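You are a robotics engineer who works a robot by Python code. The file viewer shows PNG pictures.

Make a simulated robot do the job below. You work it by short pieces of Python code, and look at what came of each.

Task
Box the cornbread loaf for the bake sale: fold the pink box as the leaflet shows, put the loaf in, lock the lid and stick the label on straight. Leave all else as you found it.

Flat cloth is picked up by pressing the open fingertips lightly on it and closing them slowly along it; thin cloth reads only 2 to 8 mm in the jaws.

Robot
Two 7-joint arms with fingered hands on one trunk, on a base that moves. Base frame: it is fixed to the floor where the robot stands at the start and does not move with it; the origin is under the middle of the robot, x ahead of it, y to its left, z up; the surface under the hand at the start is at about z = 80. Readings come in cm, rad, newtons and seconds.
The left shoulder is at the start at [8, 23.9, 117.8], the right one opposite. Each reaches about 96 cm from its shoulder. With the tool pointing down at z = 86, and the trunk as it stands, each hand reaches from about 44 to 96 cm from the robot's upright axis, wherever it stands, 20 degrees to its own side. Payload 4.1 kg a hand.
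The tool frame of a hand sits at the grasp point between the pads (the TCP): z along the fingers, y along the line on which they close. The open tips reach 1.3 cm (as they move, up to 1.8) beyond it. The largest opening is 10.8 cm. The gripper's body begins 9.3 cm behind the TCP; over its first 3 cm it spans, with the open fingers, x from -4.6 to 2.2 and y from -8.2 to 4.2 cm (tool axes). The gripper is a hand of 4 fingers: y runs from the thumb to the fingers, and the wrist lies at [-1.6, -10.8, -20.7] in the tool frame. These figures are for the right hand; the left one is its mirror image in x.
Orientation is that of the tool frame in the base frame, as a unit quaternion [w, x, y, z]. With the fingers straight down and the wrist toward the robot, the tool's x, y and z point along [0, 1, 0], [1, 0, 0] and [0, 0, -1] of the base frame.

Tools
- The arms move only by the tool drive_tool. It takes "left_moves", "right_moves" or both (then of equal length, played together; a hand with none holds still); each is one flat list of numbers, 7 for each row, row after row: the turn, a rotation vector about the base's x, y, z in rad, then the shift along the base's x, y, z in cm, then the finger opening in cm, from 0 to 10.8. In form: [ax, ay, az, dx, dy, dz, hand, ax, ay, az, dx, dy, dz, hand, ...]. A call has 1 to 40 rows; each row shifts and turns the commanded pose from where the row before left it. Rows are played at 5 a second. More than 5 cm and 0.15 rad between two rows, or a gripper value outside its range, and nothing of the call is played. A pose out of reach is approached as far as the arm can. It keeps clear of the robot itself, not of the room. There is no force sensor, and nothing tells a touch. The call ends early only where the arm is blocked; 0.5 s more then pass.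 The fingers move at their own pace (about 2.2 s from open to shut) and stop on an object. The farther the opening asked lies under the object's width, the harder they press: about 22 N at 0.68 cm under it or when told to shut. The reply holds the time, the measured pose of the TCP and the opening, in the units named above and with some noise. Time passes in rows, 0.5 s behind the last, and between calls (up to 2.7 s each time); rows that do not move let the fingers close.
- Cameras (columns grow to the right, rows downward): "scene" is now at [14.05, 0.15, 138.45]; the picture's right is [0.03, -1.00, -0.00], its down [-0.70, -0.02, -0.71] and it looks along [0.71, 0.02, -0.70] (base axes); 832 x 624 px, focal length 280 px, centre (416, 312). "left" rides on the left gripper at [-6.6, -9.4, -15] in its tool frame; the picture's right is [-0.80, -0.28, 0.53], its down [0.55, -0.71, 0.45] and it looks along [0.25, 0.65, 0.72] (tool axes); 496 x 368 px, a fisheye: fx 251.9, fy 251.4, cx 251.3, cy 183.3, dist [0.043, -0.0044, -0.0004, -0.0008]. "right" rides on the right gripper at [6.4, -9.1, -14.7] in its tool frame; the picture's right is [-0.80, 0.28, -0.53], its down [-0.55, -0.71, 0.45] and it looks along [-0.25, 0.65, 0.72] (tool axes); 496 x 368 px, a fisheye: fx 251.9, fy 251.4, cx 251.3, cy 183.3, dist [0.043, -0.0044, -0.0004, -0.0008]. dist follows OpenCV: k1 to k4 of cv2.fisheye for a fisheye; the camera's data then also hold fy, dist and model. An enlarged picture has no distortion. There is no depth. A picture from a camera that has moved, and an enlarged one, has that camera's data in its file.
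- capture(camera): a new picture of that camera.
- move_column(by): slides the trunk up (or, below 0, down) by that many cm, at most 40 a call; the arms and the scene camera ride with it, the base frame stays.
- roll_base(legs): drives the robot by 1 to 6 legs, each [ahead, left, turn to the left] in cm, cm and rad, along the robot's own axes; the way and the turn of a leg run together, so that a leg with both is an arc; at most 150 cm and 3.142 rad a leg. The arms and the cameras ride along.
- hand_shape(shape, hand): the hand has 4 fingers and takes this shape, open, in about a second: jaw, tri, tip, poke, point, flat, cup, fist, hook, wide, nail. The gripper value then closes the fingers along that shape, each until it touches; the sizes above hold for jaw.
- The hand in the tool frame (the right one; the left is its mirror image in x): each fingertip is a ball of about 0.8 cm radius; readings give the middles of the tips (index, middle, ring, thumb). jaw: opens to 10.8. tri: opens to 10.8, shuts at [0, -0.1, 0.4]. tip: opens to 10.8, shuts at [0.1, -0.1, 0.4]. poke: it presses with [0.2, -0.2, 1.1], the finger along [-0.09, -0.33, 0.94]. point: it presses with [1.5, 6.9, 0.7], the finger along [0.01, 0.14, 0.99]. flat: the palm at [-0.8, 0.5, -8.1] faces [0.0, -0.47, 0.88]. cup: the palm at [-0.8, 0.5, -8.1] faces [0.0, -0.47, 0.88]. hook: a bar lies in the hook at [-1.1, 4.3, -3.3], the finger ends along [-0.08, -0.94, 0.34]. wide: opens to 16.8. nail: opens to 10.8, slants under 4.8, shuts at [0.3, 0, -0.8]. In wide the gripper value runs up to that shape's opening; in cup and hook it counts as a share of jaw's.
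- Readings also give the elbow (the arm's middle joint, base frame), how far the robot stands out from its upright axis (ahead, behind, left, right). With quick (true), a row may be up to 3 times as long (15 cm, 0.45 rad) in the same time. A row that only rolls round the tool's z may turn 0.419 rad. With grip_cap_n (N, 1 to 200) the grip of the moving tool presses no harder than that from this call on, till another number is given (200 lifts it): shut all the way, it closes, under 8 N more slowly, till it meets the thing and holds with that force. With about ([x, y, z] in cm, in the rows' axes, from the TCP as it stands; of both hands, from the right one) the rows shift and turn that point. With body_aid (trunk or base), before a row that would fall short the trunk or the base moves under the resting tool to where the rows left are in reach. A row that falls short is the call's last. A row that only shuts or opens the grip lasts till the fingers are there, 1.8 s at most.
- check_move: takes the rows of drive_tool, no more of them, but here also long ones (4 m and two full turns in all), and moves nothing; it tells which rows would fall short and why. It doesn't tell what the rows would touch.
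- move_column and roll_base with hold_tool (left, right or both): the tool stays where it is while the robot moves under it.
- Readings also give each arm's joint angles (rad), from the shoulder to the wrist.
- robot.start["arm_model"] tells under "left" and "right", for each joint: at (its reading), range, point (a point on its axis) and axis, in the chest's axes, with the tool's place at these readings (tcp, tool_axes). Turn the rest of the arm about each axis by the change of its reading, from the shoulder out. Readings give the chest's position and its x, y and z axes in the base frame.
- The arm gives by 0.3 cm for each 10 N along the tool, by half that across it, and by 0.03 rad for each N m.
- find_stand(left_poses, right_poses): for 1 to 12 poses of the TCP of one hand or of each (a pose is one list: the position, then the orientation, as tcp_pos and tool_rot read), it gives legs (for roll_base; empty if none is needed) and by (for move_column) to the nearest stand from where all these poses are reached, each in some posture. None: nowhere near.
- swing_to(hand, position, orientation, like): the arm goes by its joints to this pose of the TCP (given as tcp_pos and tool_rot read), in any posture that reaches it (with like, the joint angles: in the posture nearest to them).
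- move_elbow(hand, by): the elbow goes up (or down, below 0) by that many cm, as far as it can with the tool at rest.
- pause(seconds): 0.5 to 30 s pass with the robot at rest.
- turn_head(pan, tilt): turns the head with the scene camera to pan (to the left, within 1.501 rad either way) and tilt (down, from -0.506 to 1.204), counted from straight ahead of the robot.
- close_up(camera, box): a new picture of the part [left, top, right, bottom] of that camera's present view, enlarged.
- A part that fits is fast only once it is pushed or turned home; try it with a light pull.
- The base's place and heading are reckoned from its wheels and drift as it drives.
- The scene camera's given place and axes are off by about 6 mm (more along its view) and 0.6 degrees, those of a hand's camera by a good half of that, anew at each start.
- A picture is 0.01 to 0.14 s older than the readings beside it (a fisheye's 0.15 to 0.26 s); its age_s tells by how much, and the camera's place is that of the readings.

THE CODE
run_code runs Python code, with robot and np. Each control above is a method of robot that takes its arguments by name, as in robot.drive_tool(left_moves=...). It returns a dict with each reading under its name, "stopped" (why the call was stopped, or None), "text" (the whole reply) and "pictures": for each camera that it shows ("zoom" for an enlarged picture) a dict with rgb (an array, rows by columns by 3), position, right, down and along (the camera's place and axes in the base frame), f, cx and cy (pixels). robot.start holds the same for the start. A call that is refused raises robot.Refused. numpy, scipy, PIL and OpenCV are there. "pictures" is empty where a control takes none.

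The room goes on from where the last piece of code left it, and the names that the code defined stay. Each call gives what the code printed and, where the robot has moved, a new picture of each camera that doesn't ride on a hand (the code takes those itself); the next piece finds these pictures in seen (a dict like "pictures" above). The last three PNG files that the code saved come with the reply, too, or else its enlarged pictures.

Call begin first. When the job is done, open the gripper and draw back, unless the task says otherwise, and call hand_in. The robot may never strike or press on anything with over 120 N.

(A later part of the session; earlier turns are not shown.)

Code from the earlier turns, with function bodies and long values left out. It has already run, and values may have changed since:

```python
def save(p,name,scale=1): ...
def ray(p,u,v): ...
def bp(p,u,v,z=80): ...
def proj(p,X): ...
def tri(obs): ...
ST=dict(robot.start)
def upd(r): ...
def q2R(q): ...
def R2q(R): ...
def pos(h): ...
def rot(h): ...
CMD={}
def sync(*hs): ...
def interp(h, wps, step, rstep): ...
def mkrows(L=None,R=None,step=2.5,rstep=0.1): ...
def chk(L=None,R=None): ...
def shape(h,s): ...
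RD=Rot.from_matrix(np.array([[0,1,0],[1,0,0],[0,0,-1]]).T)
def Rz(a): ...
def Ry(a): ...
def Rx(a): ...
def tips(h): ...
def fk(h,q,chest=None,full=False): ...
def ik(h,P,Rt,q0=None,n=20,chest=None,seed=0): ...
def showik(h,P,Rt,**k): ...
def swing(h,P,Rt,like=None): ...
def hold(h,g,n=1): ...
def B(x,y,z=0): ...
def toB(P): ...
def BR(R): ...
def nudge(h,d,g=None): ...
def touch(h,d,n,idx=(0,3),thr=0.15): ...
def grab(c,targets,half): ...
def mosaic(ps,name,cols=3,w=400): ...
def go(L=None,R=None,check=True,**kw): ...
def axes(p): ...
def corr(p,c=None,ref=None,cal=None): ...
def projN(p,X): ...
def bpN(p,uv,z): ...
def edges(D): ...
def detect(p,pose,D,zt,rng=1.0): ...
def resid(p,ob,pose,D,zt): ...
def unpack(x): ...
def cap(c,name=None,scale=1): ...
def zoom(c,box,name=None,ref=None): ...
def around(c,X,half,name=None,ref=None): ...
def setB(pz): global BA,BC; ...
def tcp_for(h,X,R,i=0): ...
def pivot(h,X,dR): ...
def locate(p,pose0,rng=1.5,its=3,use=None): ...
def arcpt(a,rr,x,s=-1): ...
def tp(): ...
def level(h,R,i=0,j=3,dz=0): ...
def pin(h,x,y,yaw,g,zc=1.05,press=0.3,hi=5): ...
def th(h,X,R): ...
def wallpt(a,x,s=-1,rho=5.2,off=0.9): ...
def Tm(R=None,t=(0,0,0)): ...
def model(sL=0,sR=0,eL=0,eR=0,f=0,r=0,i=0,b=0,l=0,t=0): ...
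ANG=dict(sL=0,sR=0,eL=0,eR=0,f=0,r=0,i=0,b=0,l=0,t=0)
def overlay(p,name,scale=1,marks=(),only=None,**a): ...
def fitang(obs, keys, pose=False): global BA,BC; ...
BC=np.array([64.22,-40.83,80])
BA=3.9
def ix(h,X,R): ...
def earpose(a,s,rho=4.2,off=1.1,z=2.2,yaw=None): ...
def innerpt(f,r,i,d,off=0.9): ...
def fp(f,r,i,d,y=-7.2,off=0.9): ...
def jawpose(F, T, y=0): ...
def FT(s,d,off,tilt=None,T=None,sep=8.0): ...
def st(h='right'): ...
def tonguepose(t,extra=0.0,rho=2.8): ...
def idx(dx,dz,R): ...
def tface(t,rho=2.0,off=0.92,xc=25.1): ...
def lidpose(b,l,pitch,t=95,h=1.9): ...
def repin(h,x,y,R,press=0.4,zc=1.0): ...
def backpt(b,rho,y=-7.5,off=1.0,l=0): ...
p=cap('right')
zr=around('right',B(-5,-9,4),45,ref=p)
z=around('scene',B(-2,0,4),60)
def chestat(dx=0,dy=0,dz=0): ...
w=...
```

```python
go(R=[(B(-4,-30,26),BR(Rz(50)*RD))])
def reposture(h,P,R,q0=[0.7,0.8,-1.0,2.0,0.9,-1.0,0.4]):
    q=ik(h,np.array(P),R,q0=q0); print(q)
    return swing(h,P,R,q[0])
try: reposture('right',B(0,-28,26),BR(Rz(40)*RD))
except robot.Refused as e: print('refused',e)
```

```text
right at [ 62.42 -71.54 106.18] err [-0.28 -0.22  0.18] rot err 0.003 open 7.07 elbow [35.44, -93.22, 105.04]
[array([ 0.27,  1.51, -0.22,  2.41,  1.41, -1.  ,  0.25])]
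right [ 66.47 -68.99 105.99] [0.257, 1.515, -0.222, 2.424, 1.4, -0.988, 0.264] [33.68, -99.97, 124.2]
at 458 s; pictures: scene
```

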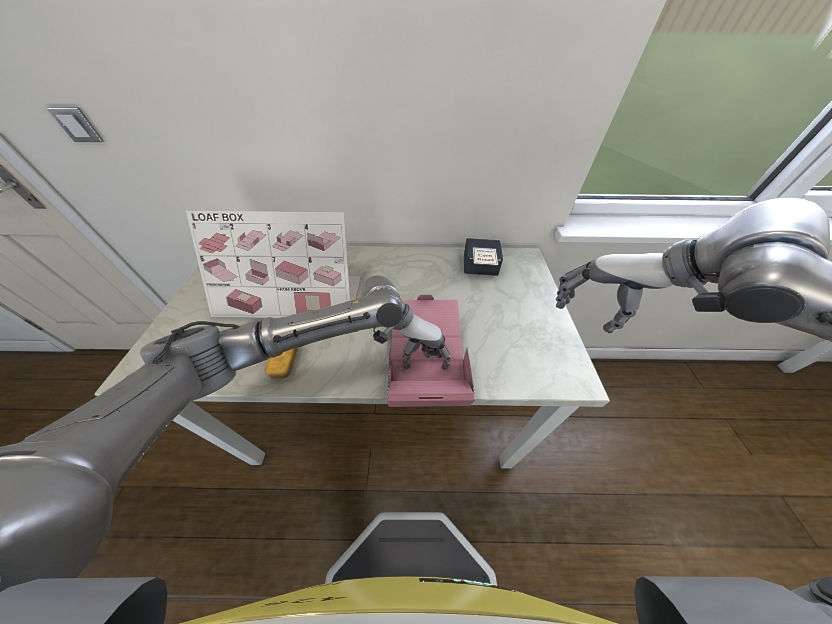

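```python
BC=BC+Rz(BA).apply([0.08,0.1,0])
W=[(B(-5,-12,16),BR(Rz(15)*RD),6.8),jawpose((-1.5,12),(-9.8,11),0.3),jawpose((-1.8,6.4),(-9.4,4.8),0.3)]
W2=[jawpose((-2.0,5.1),(-7.7,4.3),0.3),jawpose((-2.4,4.4),(-7.15,4.2),0.3)]
chk(R=W+W2+[jawpose((-4.2,3.3),(-6.8,3.2),0.3)])
if go(R=W,step=2.5):
    go(R=W2,step=0.5,rstep=0.04); ims=[around('left',B(-4.9,5,1.5),55)]
    for xf,xt,zz in ((-2.8,-7.05,4.2),(-3.3,-6.9,4.0),(-3.7,-6.85,3.7),(-4.05,-6.8,3.45),(-4.4,-6.8,3.2)):
        w=jawpose((xf,zz),(xt,zz-0.1),0.3)
        go(R=[w],step=2,rstep=0.14,quiet=True); hold('right',w[2],1)
        print(round(w[2],2),ST['right_opening'],[toB(t) for t in tips('right')[[0,1,3]]])
        ims.append(around('left',B(-4.9,5,1.5),55))
    mosaic(ims,'a.png',cols=3,w=400)
    ANG.update(f=90,r=90,i=90); overlay(cap('left'),'b.png',1.6)
```

```text
right hand would fall short: row 1, 2, 3, 4, 5 (row 1: joint 3, 4 at its end (1 is at the shoulder); short by 0.8 cm and 0.017 rad; another posture of the arm reaches the last pose; with body_aid the robot looks for a place from which the rows are in reach)
right fingertips at the last pose, as now bent (base frame): [[63.2, -40.0, 83.5], [63.2, -41.8, 83.5], [63.4, -43.6, 83.8], [54.7, -42.0, 82.9]]
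NOT MOVED: right hand would fall short: row 2, 3, 4, 5, 6, 7, 8 (row 2: joint 3, 4 at its end (1 is at the shoulder); short by 0.9 cm and 0.017 rad; another posture of the arm reaches the last pose; with body_aid the robot looks for a place from which the rows are in reach)
right fingertips at the last pose, as now bent (base frame): [[63.0, -40.0, 86.5], [63.0, -41.8, 86.5], [63.2, -43.6, 86.8], [54.7, -42.0, 84.7]]
at 458 s; pictures: scene
```

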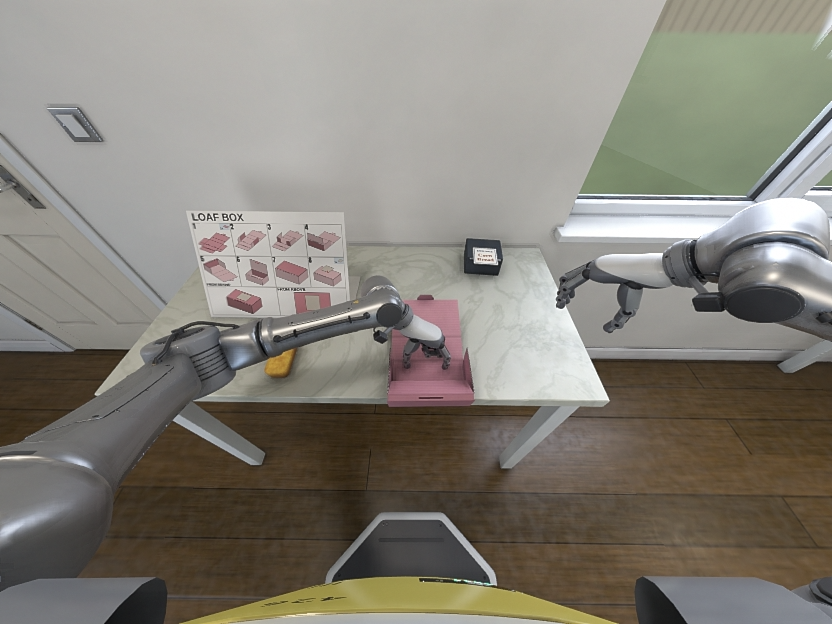

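```python
go(L=[(CMD['left'][0]+[0,0,2],None),(B(4,0.6,13),BR(Rz(-88)*RD))])
r=upd(robot.roll_base(legs=[[-9,0,0]])); sync()
go(L=[(B(0,17,14),None)],R=[(B(-2,-22,14),BR(Rz(30)*RD))])
z=around('scene',B(4,0,3),70); ANG.update(f=77,r=70,i=70); overlay(z,'a.png'); print(ST['right_joint angles'])
```

```text
left at [ 68.53 -40.12  92.92] err [ 0.17 -0.04 -0.08] rot err 0.007 open 7.99 elbow [53.48, 1.46, 109.41]
left at [ 62.9  -24.13  94.1 ] err [-0.2  -0.09  0.1 ] rot err 0.002 open 7.99 elbow [39.02, 11.56, 113.86]
right at [ 63.93 -62.93  94.07] err [-0.21  0.15  0.07] rot err 0.003 open 7.07 elbow [31.8, -94.44, 109.6]
[0.4, 1.086, -0.593, 2.269, 0.831, -1.143, 0.508]
at 464 s; pictures: scene, a.png
```

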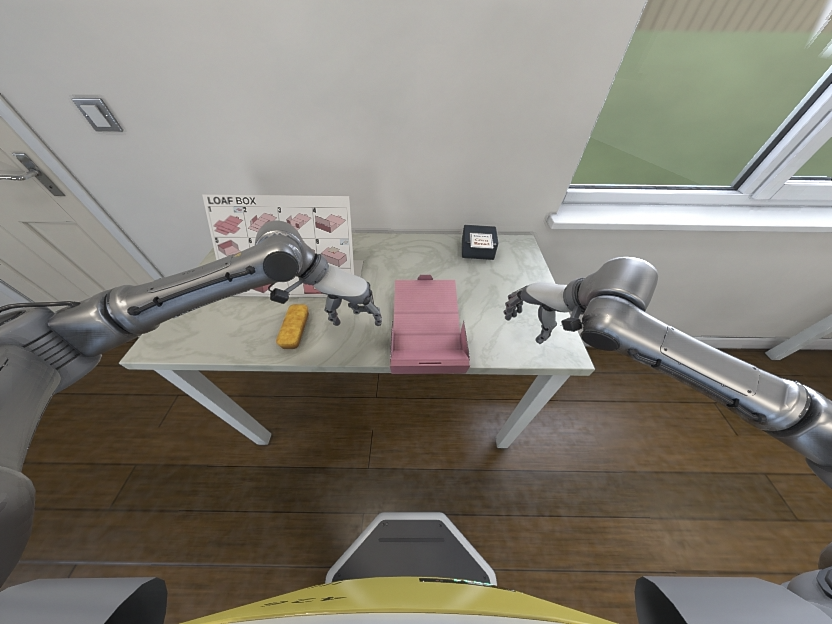

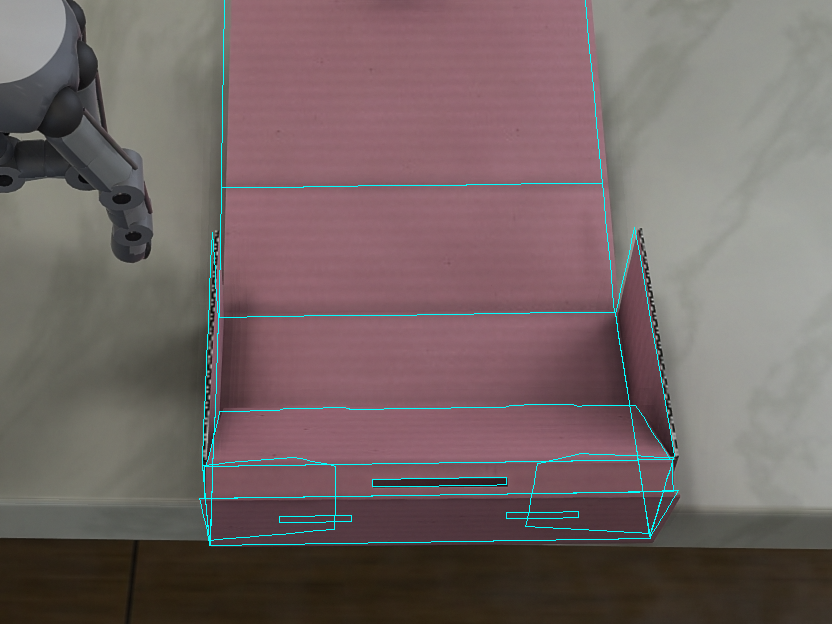

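```python
BC=BC+Rz(BA).apply([-0.03,-0.12,0]); BA-=0.25
go(L=[(B(4,0.6,13),BR(Rz(-88)*RD)),(B(4,0.6,4),BR(Ry(8)*Rz(-90)*RD))])
repin('left',4.0,0.6,BR(Ry(12)*Rz(-90)*RD))
W=[(B(-5,-12,14),BR(Rz(15)*RD),6.8),jawpose((-1.5,12),(-9.8,11),0.3),jawpose((-1.8,6.4),(-9.4,4.8),0.3)]
W2=[jawpose((-2.0,5.1),(-7.7,4.3),0.3),jawpose((-2.4,4.4),(-7.15,4.2),0.3)]
def lockseq(steps):
    ims=[around('left',B(-4.9,5,1.5),55)]
    for xf,xt,zz in steps:
        w=jawpose((xf,zz),(xt,zz-0.1),0.3)
        go(R=[w],step=2,rstep=0.14,quiet=True); hold('right',w[2],1)
        print(round(w[2],2),ST['right_opening'],[toB(t) for t in tips('right')[[0,1,3]]])
        ims.append(around('left',B(-4.9,5,1.5),55))
    mosaic(ims,'a.png',cols=3,w=400)
if 'short' not in chk(R=W+W2+[jawpose((-4.2,3.3),(-6.8,3.2),0.3)])['text'] and go(R=W,step=2.5):
    go(R=W2,step=0.5,rstep=0.04)
    lockseq(((-2.8,-7.05,4.2),(-3.3,-6.9,4.0),(-3.7,-6.85,3.7),(-4.05,-6.8,3.45),(-4.4,-6.8,3.2)))
    ANG.update(f=90,r=90,i=90); overlay(cap('left'),'b.png',1.6)
```

```text
left at [ 67.96 -40.26  83.93] err [-0.38 -0.04 -0.07] rot err 0.002 open 7.99 elbow [46.93, -5.28, 108.08]
left pinned [ 3.64 -4.35  1.09] [4.21 5.29 1.27]
every row is in reach
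right fingertips at the last pose, as now bent (base frame): [[62.9, -40.0, 83.6], [63.0, -41.8, 83.6], [63.2, -43.6, 83.9], [54.5, -41.9, 83.0]]
right at [ 58.46 -41.06  86.25] err [-0.26  0.17  0.33] rot err 0.004 open 6.17 elbow [34.93, -74.61, 94.34]
right at [ 59.19 -41.01  84.81] err [-0.4   0.16  0.18] rot err 0.002 open 3.18 elbow [36.47, -73.96, 94.98]
2.63 2.8 [array([-3.71,  1.24,  4.44]), array([-3.34, -0.48,  4.47]), array([-6.94,  0.48,  4.34])]
1.98 2.06 [array([-3.57,  1.3 ,  4.06]), array([-3.48, -0.57,  4.09]), array([-6.74,  0.44,  4.03])]
1.53 1.57 [array([-4.13,  1.3 ,  3.9 ]), array([-4.07, -0.4 ,  3.91]), array([-6.89,  0.56,  3.83])]
1.13 1.51 [array([-4.32,  1.22,  3.74]), array([-4.16, -0.58,  3.8 ]), array([-6.83,  0.37,  3.82])]
0.78 1.34 [array([-4.26,  1.34,  3.61]), array([-4.27, -0.64,  3.76]), array([-6.74,  0.49,  3.67])]
at 482 s; pictures: scene, a.png, b.png
```

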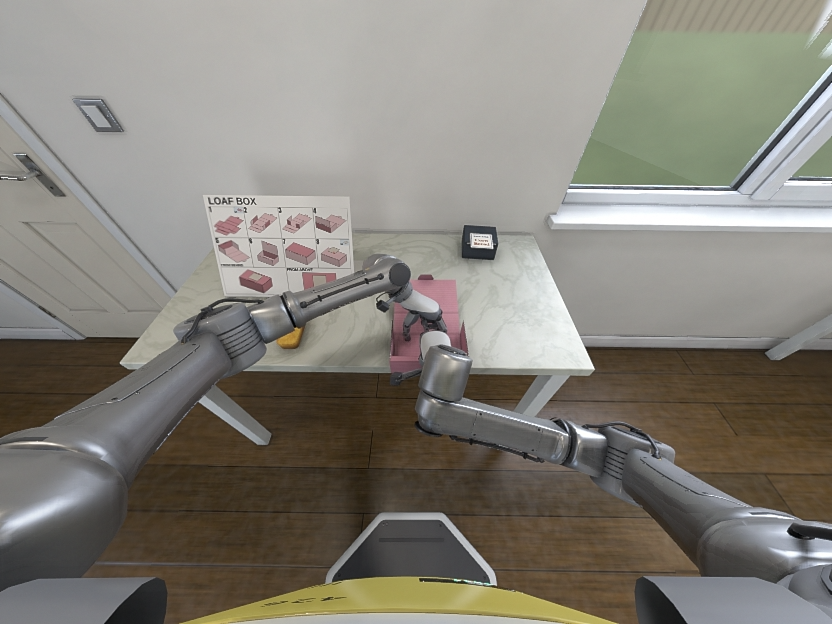

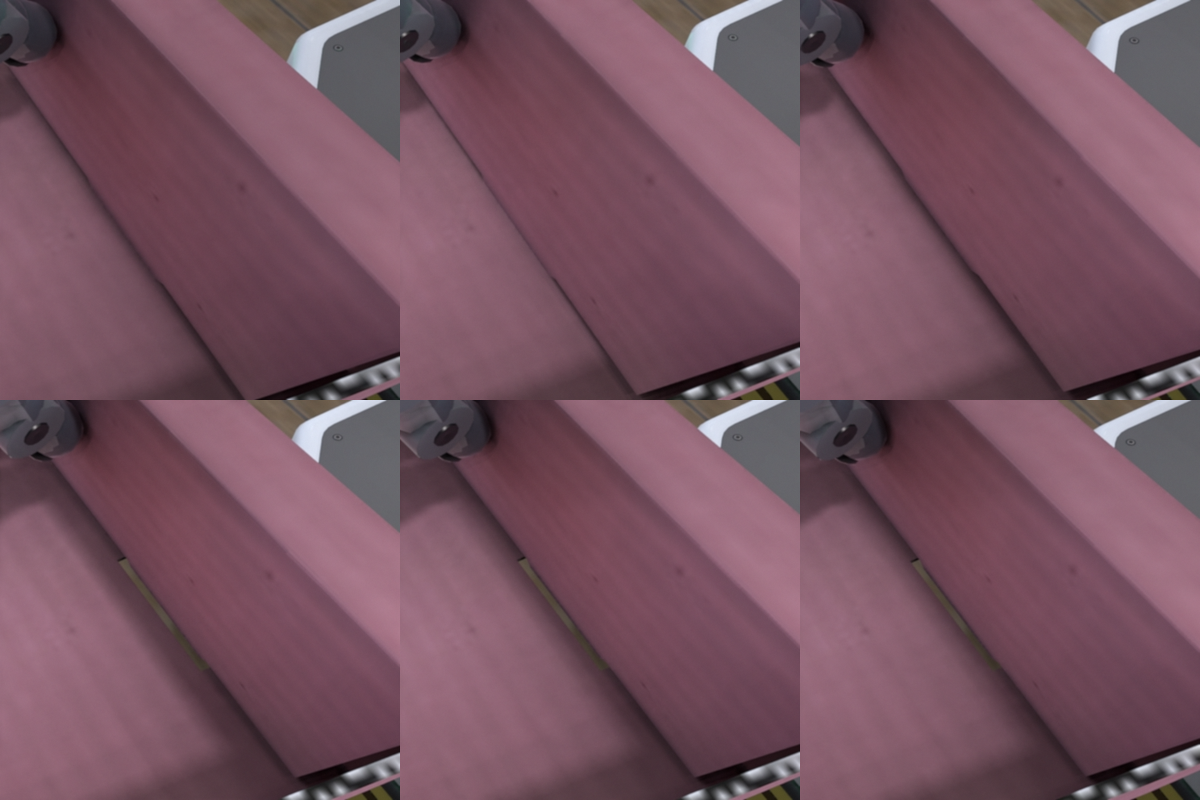

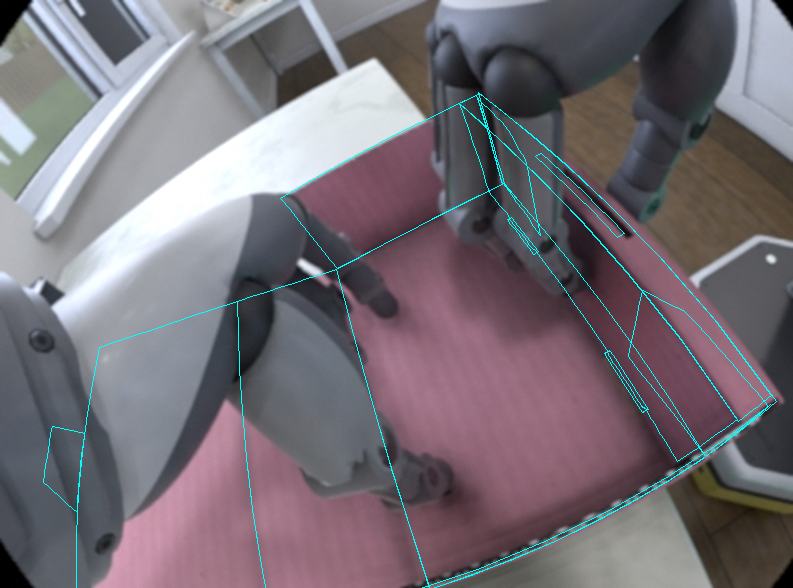

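```python
nudge('right',Rz(BA).apply([0.25,0,0.1])); st(); a=cap('left')
nudge('right',Rz(BA).apply([0.25,0,0.05])); st(); b=cap('left'); overlay(b,'a.png',1.6)
upd(robot.pause(seconds=30)); upd(robot.pause(seconds=30)); st()
overlay(cap('left'),'b.png',1.6); overlay(around('scene',B(-2,0,4),55),'c.png')
```

```text
[array([-4.39,  1.28,  3.64]), array([-6.89,  0.55,  3.68])] err [-0.34  0.21  0.38] 1.31
[array([-4.37,  1.32,  3.69]), array([-6.8 ,  0.46,  3.61])] err [-0.45  0.18  0.36] 1.28
[array([-4.1 ,  1.37,  3.61]), array([-6.63,  0.37,  3.54])] err [-0.22  0.07  0.22] 1.35
at 544 s; pictures: scene, a.png, b.png, c.png
```

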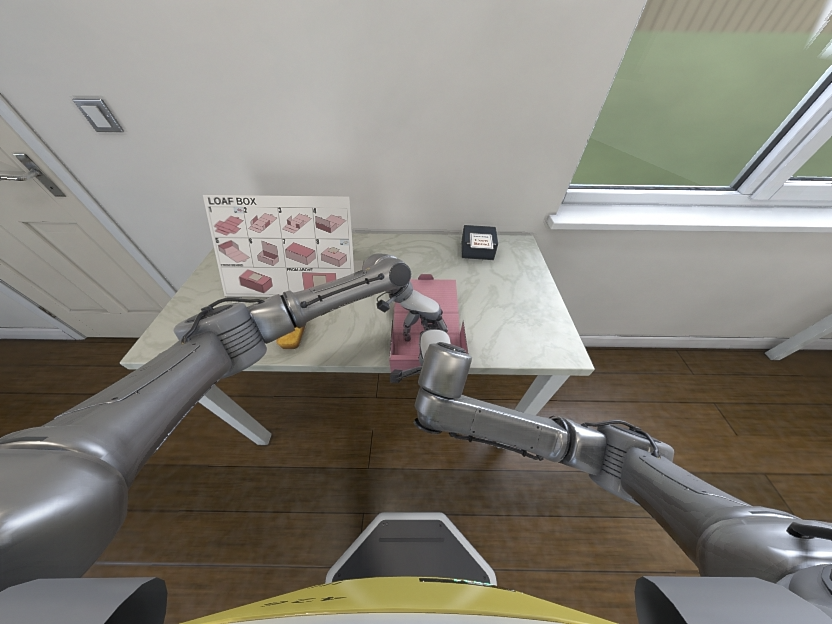

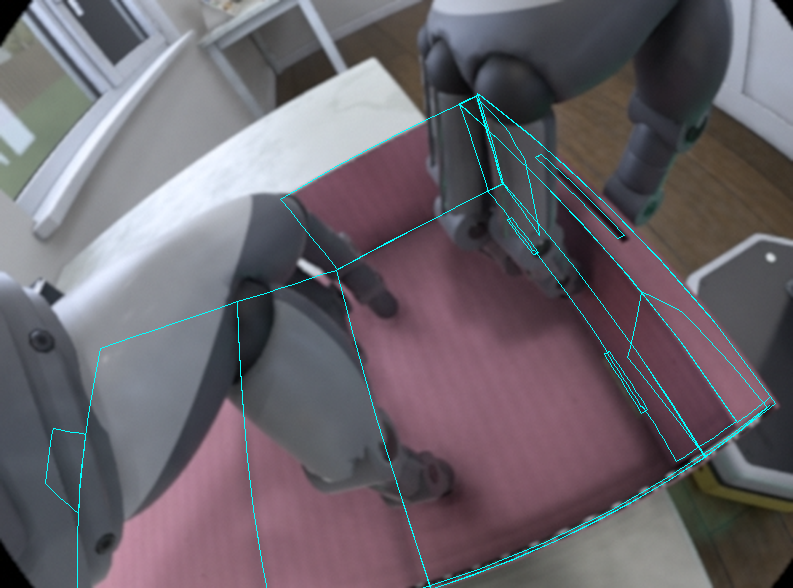

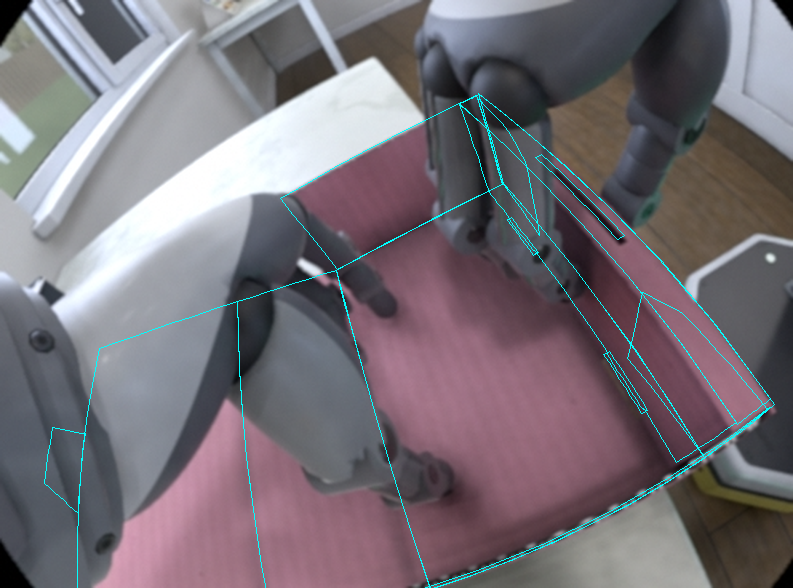

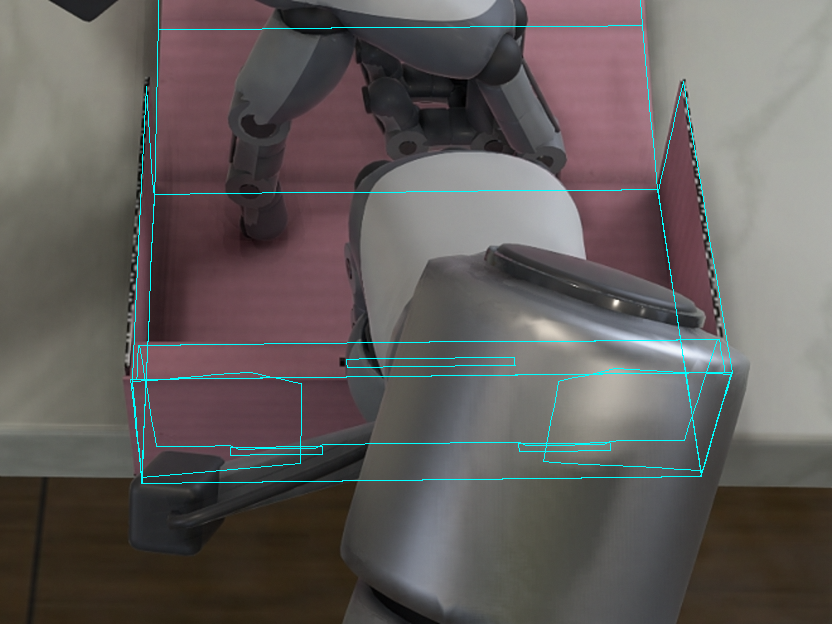

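```python
nudge('right',Rz(BA).apply([-0.2,0,0.3])); hold('right',2.0,1); hold('right',4.0,1)
BOXZ=None
p=cap('left'); u,v=proj(p,B(-5.2,4,3.5)); BOXZ=[u-50,v-50,u+50,v+50]
SER=[(ST['t'],zoom('left',BOXZ))]
for k in (5,15,20,30,30):
    upd(robot.pause(seconds=k)); SER.append((ST['t'],zoom('left',BOXZ)))
print([t for t,_ in SER]); mosaic([z for _,z in SER],'a.png',cols=3,w=496)
```

```text
[546.5, 551.5, 566.5, 586.5, 616.5, 646.5]
at 647 s; pictures: scene, a.png
```

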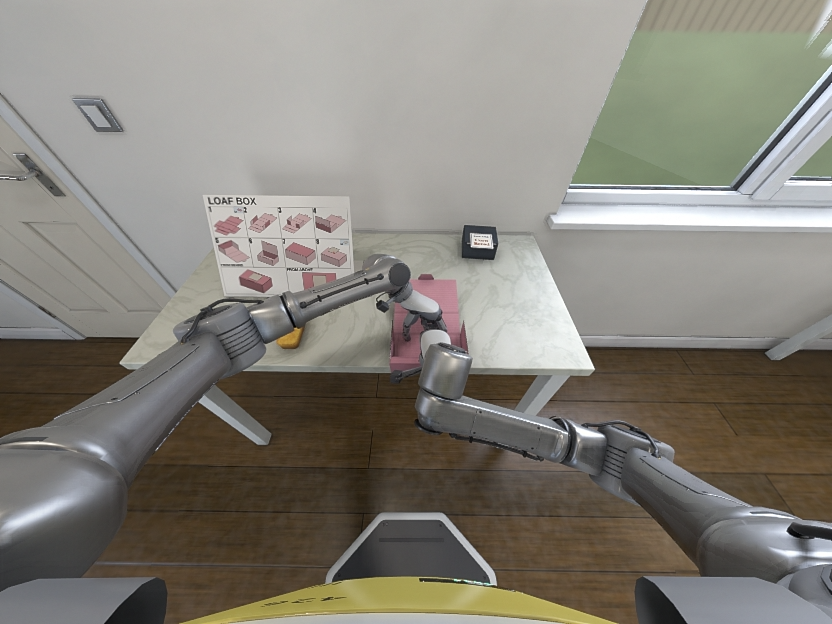

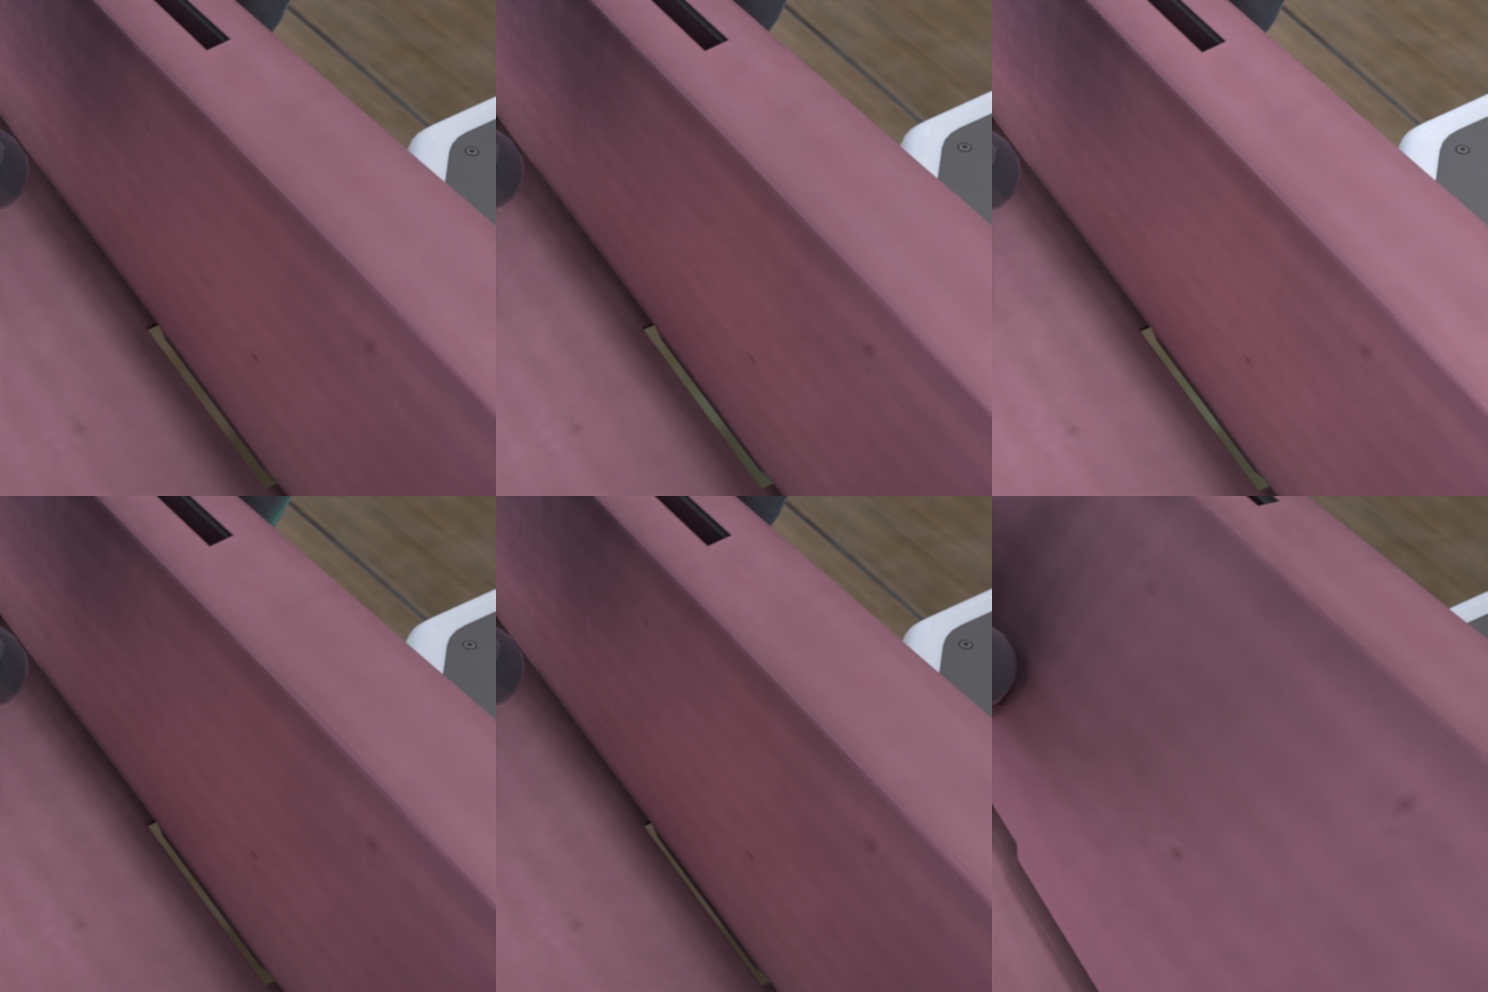

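```python
go(R=[jawpose((-1.8,6.0),(-9.4,4.8),0.3),jawpose((-1.5,12),(-9.8,11),0.3),(B(-3,-22,12),BR(Rz(60)*RD),6.8)],step=1.5)
ANG.update(f=77,r=70,i=70)
z=around('scene',B(-2,0,4),50); overlay(z,'a.png'); overlay(cap('left'),'b.png',1.6)
p=cap('right'); zr=around('right',B(-5,-9,4),55,ref=p); overlay(zr,'c.png',1.6,only=['front','rim','inner','sideR'])
```

```text
right at [ 62.94 -63.28  91.91] err [-0.08 -0.   -0.09] rot err 0.002 open 6.95 elbow [34.4, -96.29, 118.11]
at 652 s; pictures: scene, a.png, b.png, c.png
```

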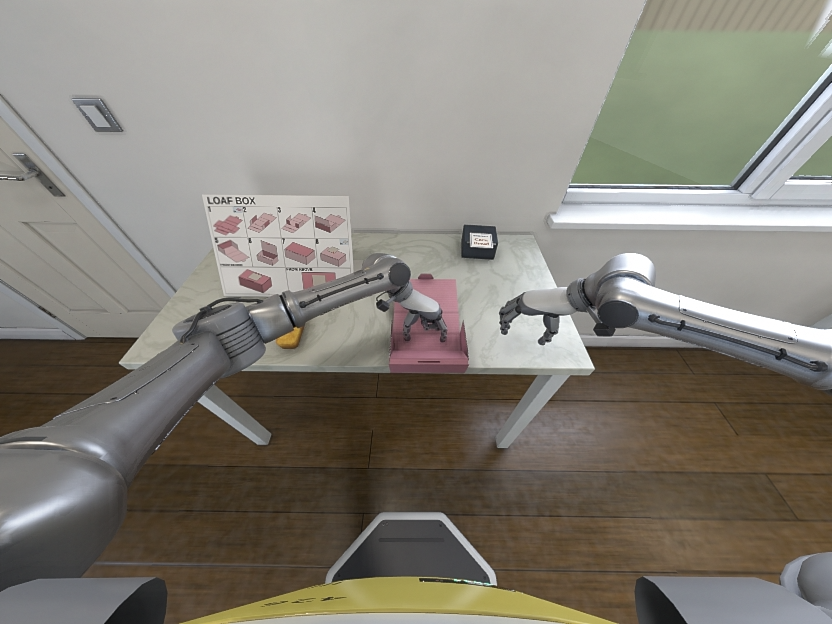

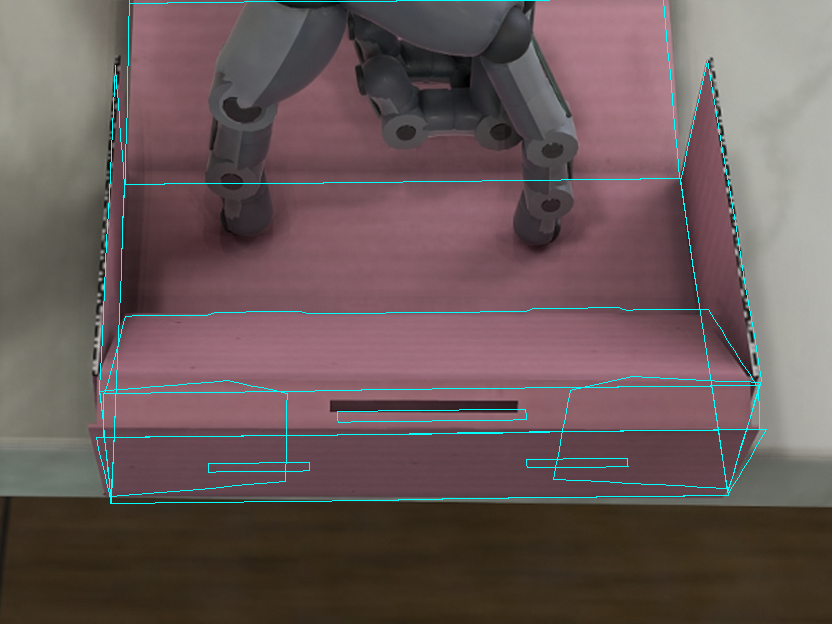

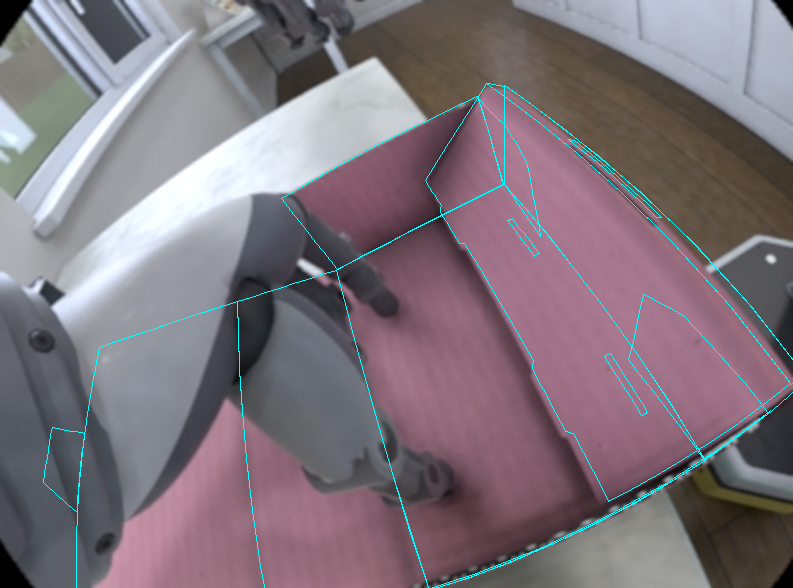

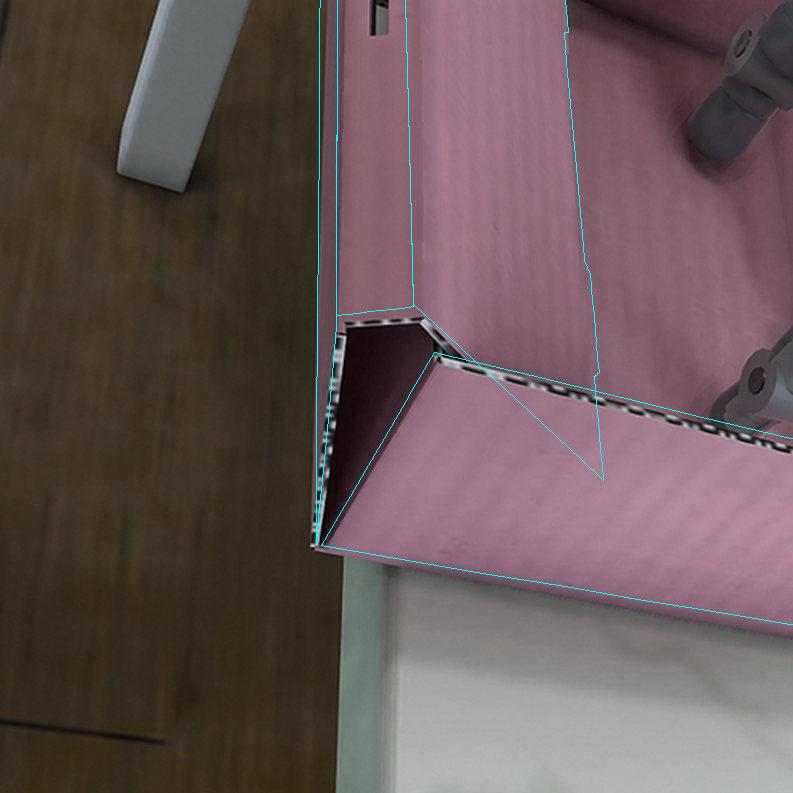

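```python
fitang([(z,'inner',10,125,315),(z,'inner',1,709,311),(z,'rslot',0,517,411),(z,'rslot',3,330,411),(z,'front',2,89,426),(z,'front',1,758,430),(z,'sideL',2,118,58),(z,'sideR',2,710,59),(z,'floor',3,681,181)],['f','r','i'],pose=True)
W=[(B(-5,-12,14),BR(Rz(15)*RD),6.8),jawpose((-1.5,12),(-9.8,11),0.3),jawpose((-1.8,6.4),(-9.4,4.8),0.3)]
W2=[jawpose((-1.9,5.1),(-7.5,4.3),0.3),jawpose((-2.2,4.4),(-6.95,4.2),0.3)]
go(R=W,step=2.5); go(R=W2,step=0.5,rstep=0.04)
lockseq(((-2.6,-6.8,4.2),(-3.05,-6.65,4.0),(-3.45,-6.6,3.8),(-3.8,-6.55,3.6),(-4.15,-6.55,3.45)))
ANG.update(f=90,r=90,i=90); overlay(cap('left'),'b.png',1.6); st()
```

```text
{'f': 77.8, 'r': 59.6, 'i': 81.6} [ 64.55 -41.04  80.  ] 3.14 res [-2. -3. -3.  3.  2.  3.  1.  2.  1. -2.  2. -3. -1. -0. -1.  2.  1. -2.]
right at [ 58.79 -40.97  86.08] err [-0.08  0.08  0.16] rot err 0.003 open 6.21 elbow [38.02, -75.77, 96.56]
right at [ 59.51 -41.04  84.78] err [-0.43 -0.05  0.15] rot err 0.005 open 3.12 elbow [39.2, -74.97, 97.27]
2.58 2.47 [array([-3.15,  1.38,  4.38]), array([-2.88, -0.58,  4.3 ]), array([-7.05,  0.39,  4.26])]
1.98 2.01 [array([-3.47,  1.34,  4.03]), array([-3.25, -0.46,  4.07]), array([-6.77,  0.6 ,  3.95])]
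1.53 1.87 [array([-3.81,  1.21,  3.93]), array([-3.73, -0.48,  3.88]), array([-6.55,  0.53,  3.76])]
1.13 1.43 [array([-4.13,  1.28,  3.87]), array([-4.08, -0.61,  3.9 ]), array([-6.77,  0.39,  3.84])]
0.78 1.38 [array([-4.33,  1.34,  3.87]), array([-4.34, -0.52,  3.91]), array([-6.93,  0.49,  3.83])]
[array([-4.33,  1.34,  3.87]), array([-6.93,  0.49,  3.83])] err [-0.22  0.17  0.39] 1.38
at 666 s; pictures: scene, a.png, b.png
```

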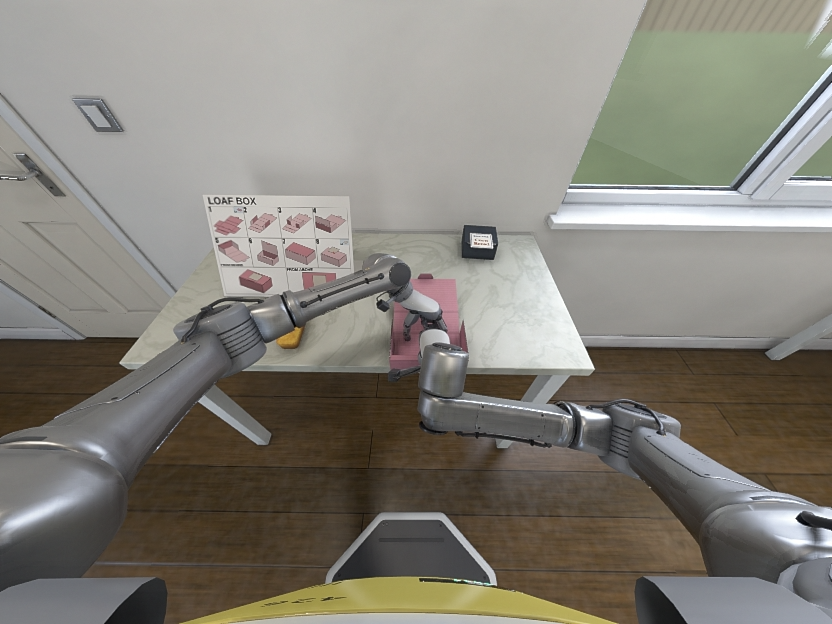

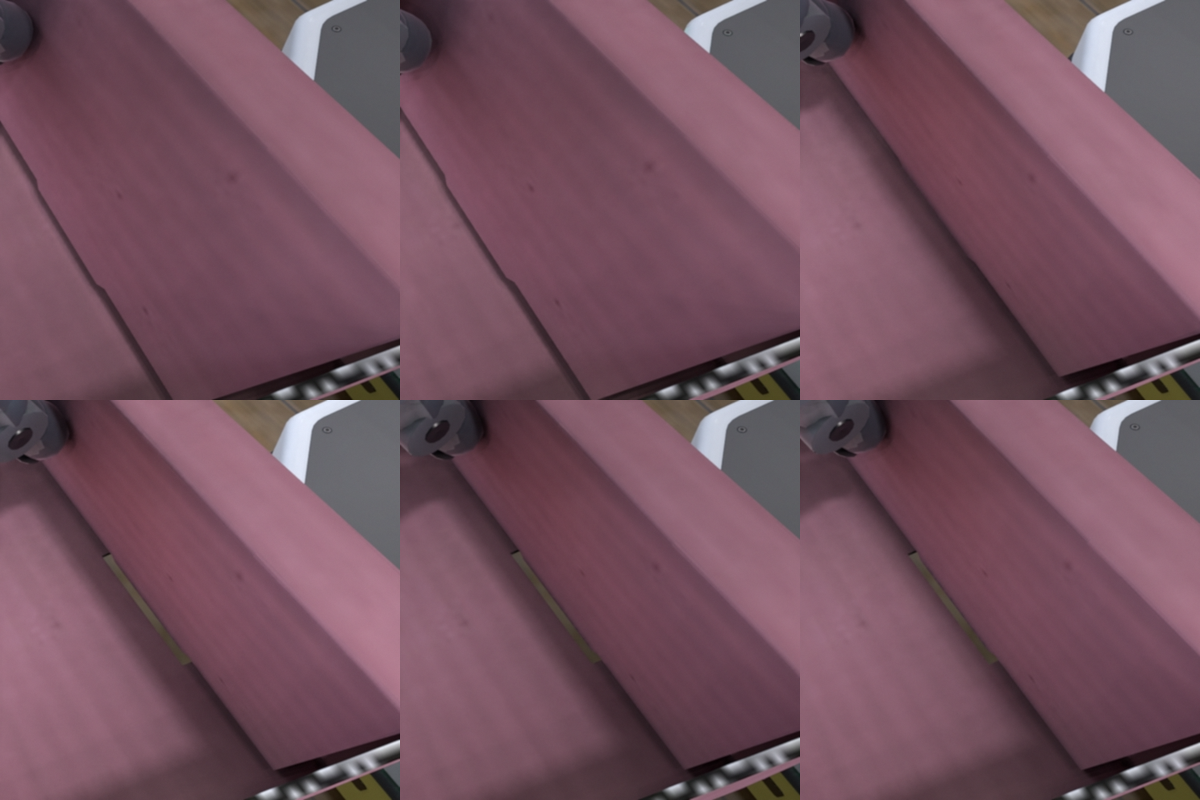

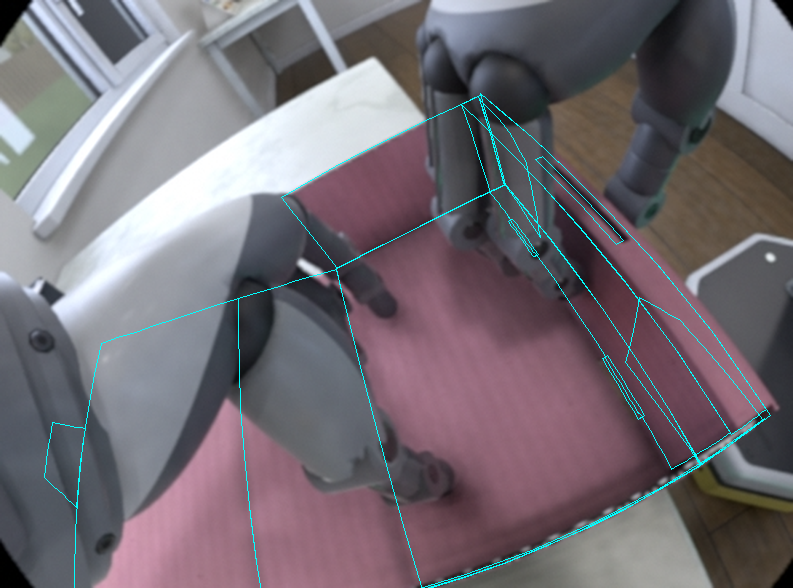

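```python
nudge('right',[0,0,0.25]); 
go(L=[(CMD['left'][0]+[0,0,2],None),(B(4,2,13),BR(Rz(-88)*RD)),(B(4,18,12),BR(Rz(-88)*RD))],quiet=True)
ex=Rz(BA).apply([1,0,0]); p0=pos('right')
go(R=[(CMD['right'][0]+[0,0,0.1],None),(CMD['right'][0]+[0,0,0.1]+ex*9,None)],step=1.0); BC=BC+(pos('right')-p0)*[1,1,0]
nudge('right',[0,0,-0.25]); st()
go(L=[(B(1.5,15,4.5),BR(Rz(-90)*Ry(-22)*RD))])
p=cap('left'); print(toB(p['position'])); overlay(p,'a.png',1.6); overlay(around('left',B(-5.5,9.4,5.5),30,ref=p),'b.png',1.6,only=['front','rim','inner'])
overlay(around('scene',B(2,0,3),60),'c.png')
```

```text
right at [ 68.06 -40.44  84.19] err [-0.08  0.1   0.11] rot err 0.005 open 1.4 elbow [42.55, -73.93, 99.81]
[array([-4.2 ,  1.66,  3.84]), array([-6.84,  0.78,  3.74])] err [-0.02  0.28  0.22] 1.39
left at [ 74.   -25.79  84.52] err [-0.25 -0.09  0.02] rot err 0.009 open 7.71 elbow [42.09, 2.55, 106.33]
[-5.46 29.03 14.82]
at 675 s; pictures: scene, a.png, b.png, c.png
```

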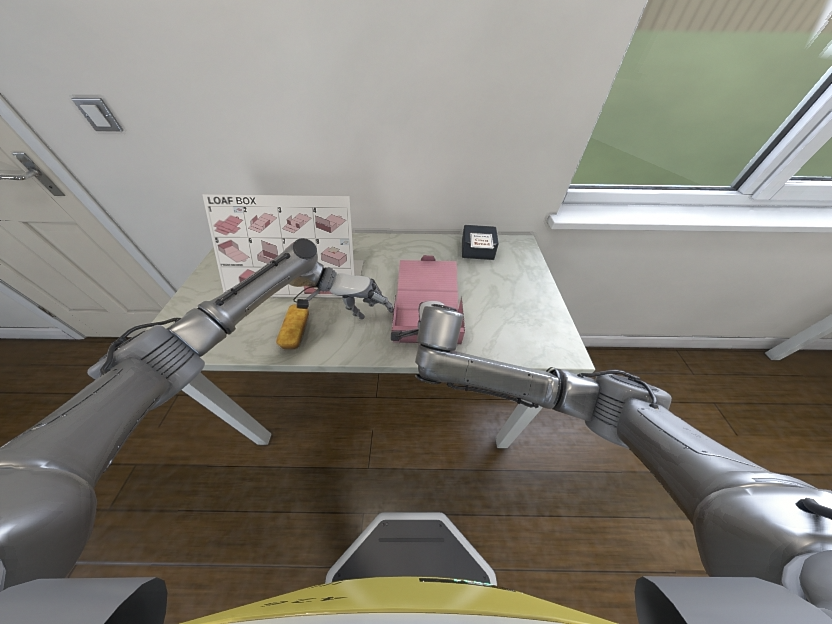

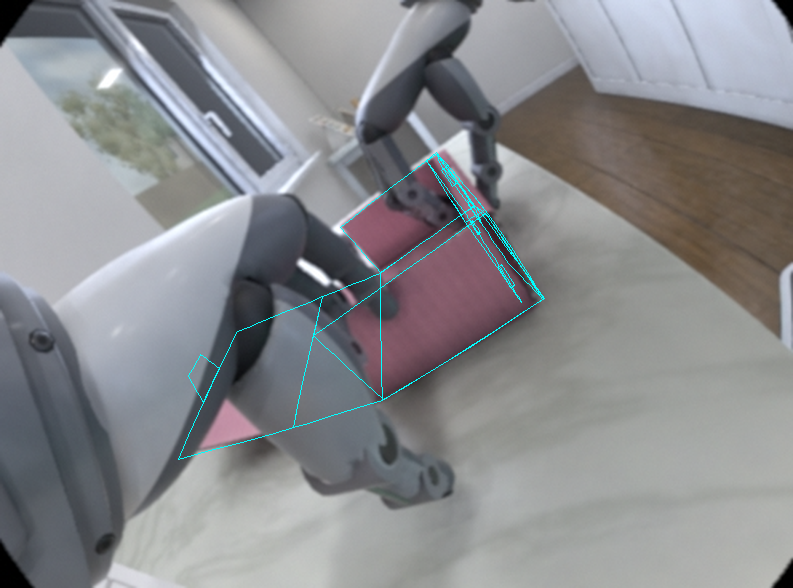

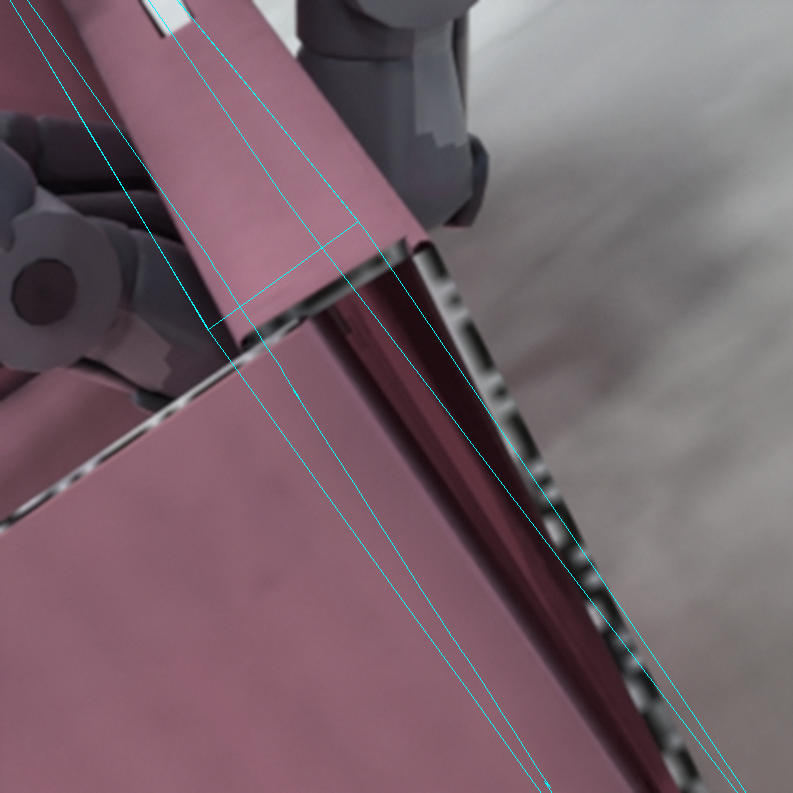

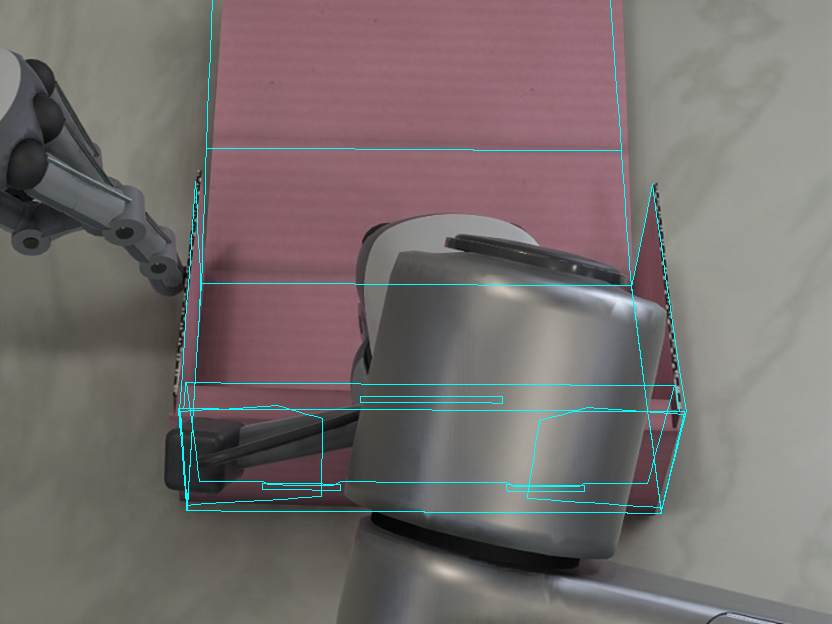

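```python
go(L=[(CMD['left'][0]+Rz(BA).apply([0,2.5,0]),None),(B(-4,19,13),BR(Rz(-90)*RD))]); shape('left','point')
z=around('scene',B(4,0,3),75); overlay(z,'a.png',f=84,r=95,i=85); p=cap('left'); overlay(p,'b.png',2,f=84,r=95,i=85)
```

```text
left at [ 68.44 -21.89  93.23] err [-0.1   0.12  0.23] rot err 0.009 open 7.84 elbow [41.11, 9.55, 114.04]
left point 0.0 [[-1.46, 7.38, -0.33], [1.0, -0.89, -5.55], [2.73, -1.15, -6.52], [-1.2, 4.42, -2.5]]
at 679 s; pictures: scene, a.png, b.png
```

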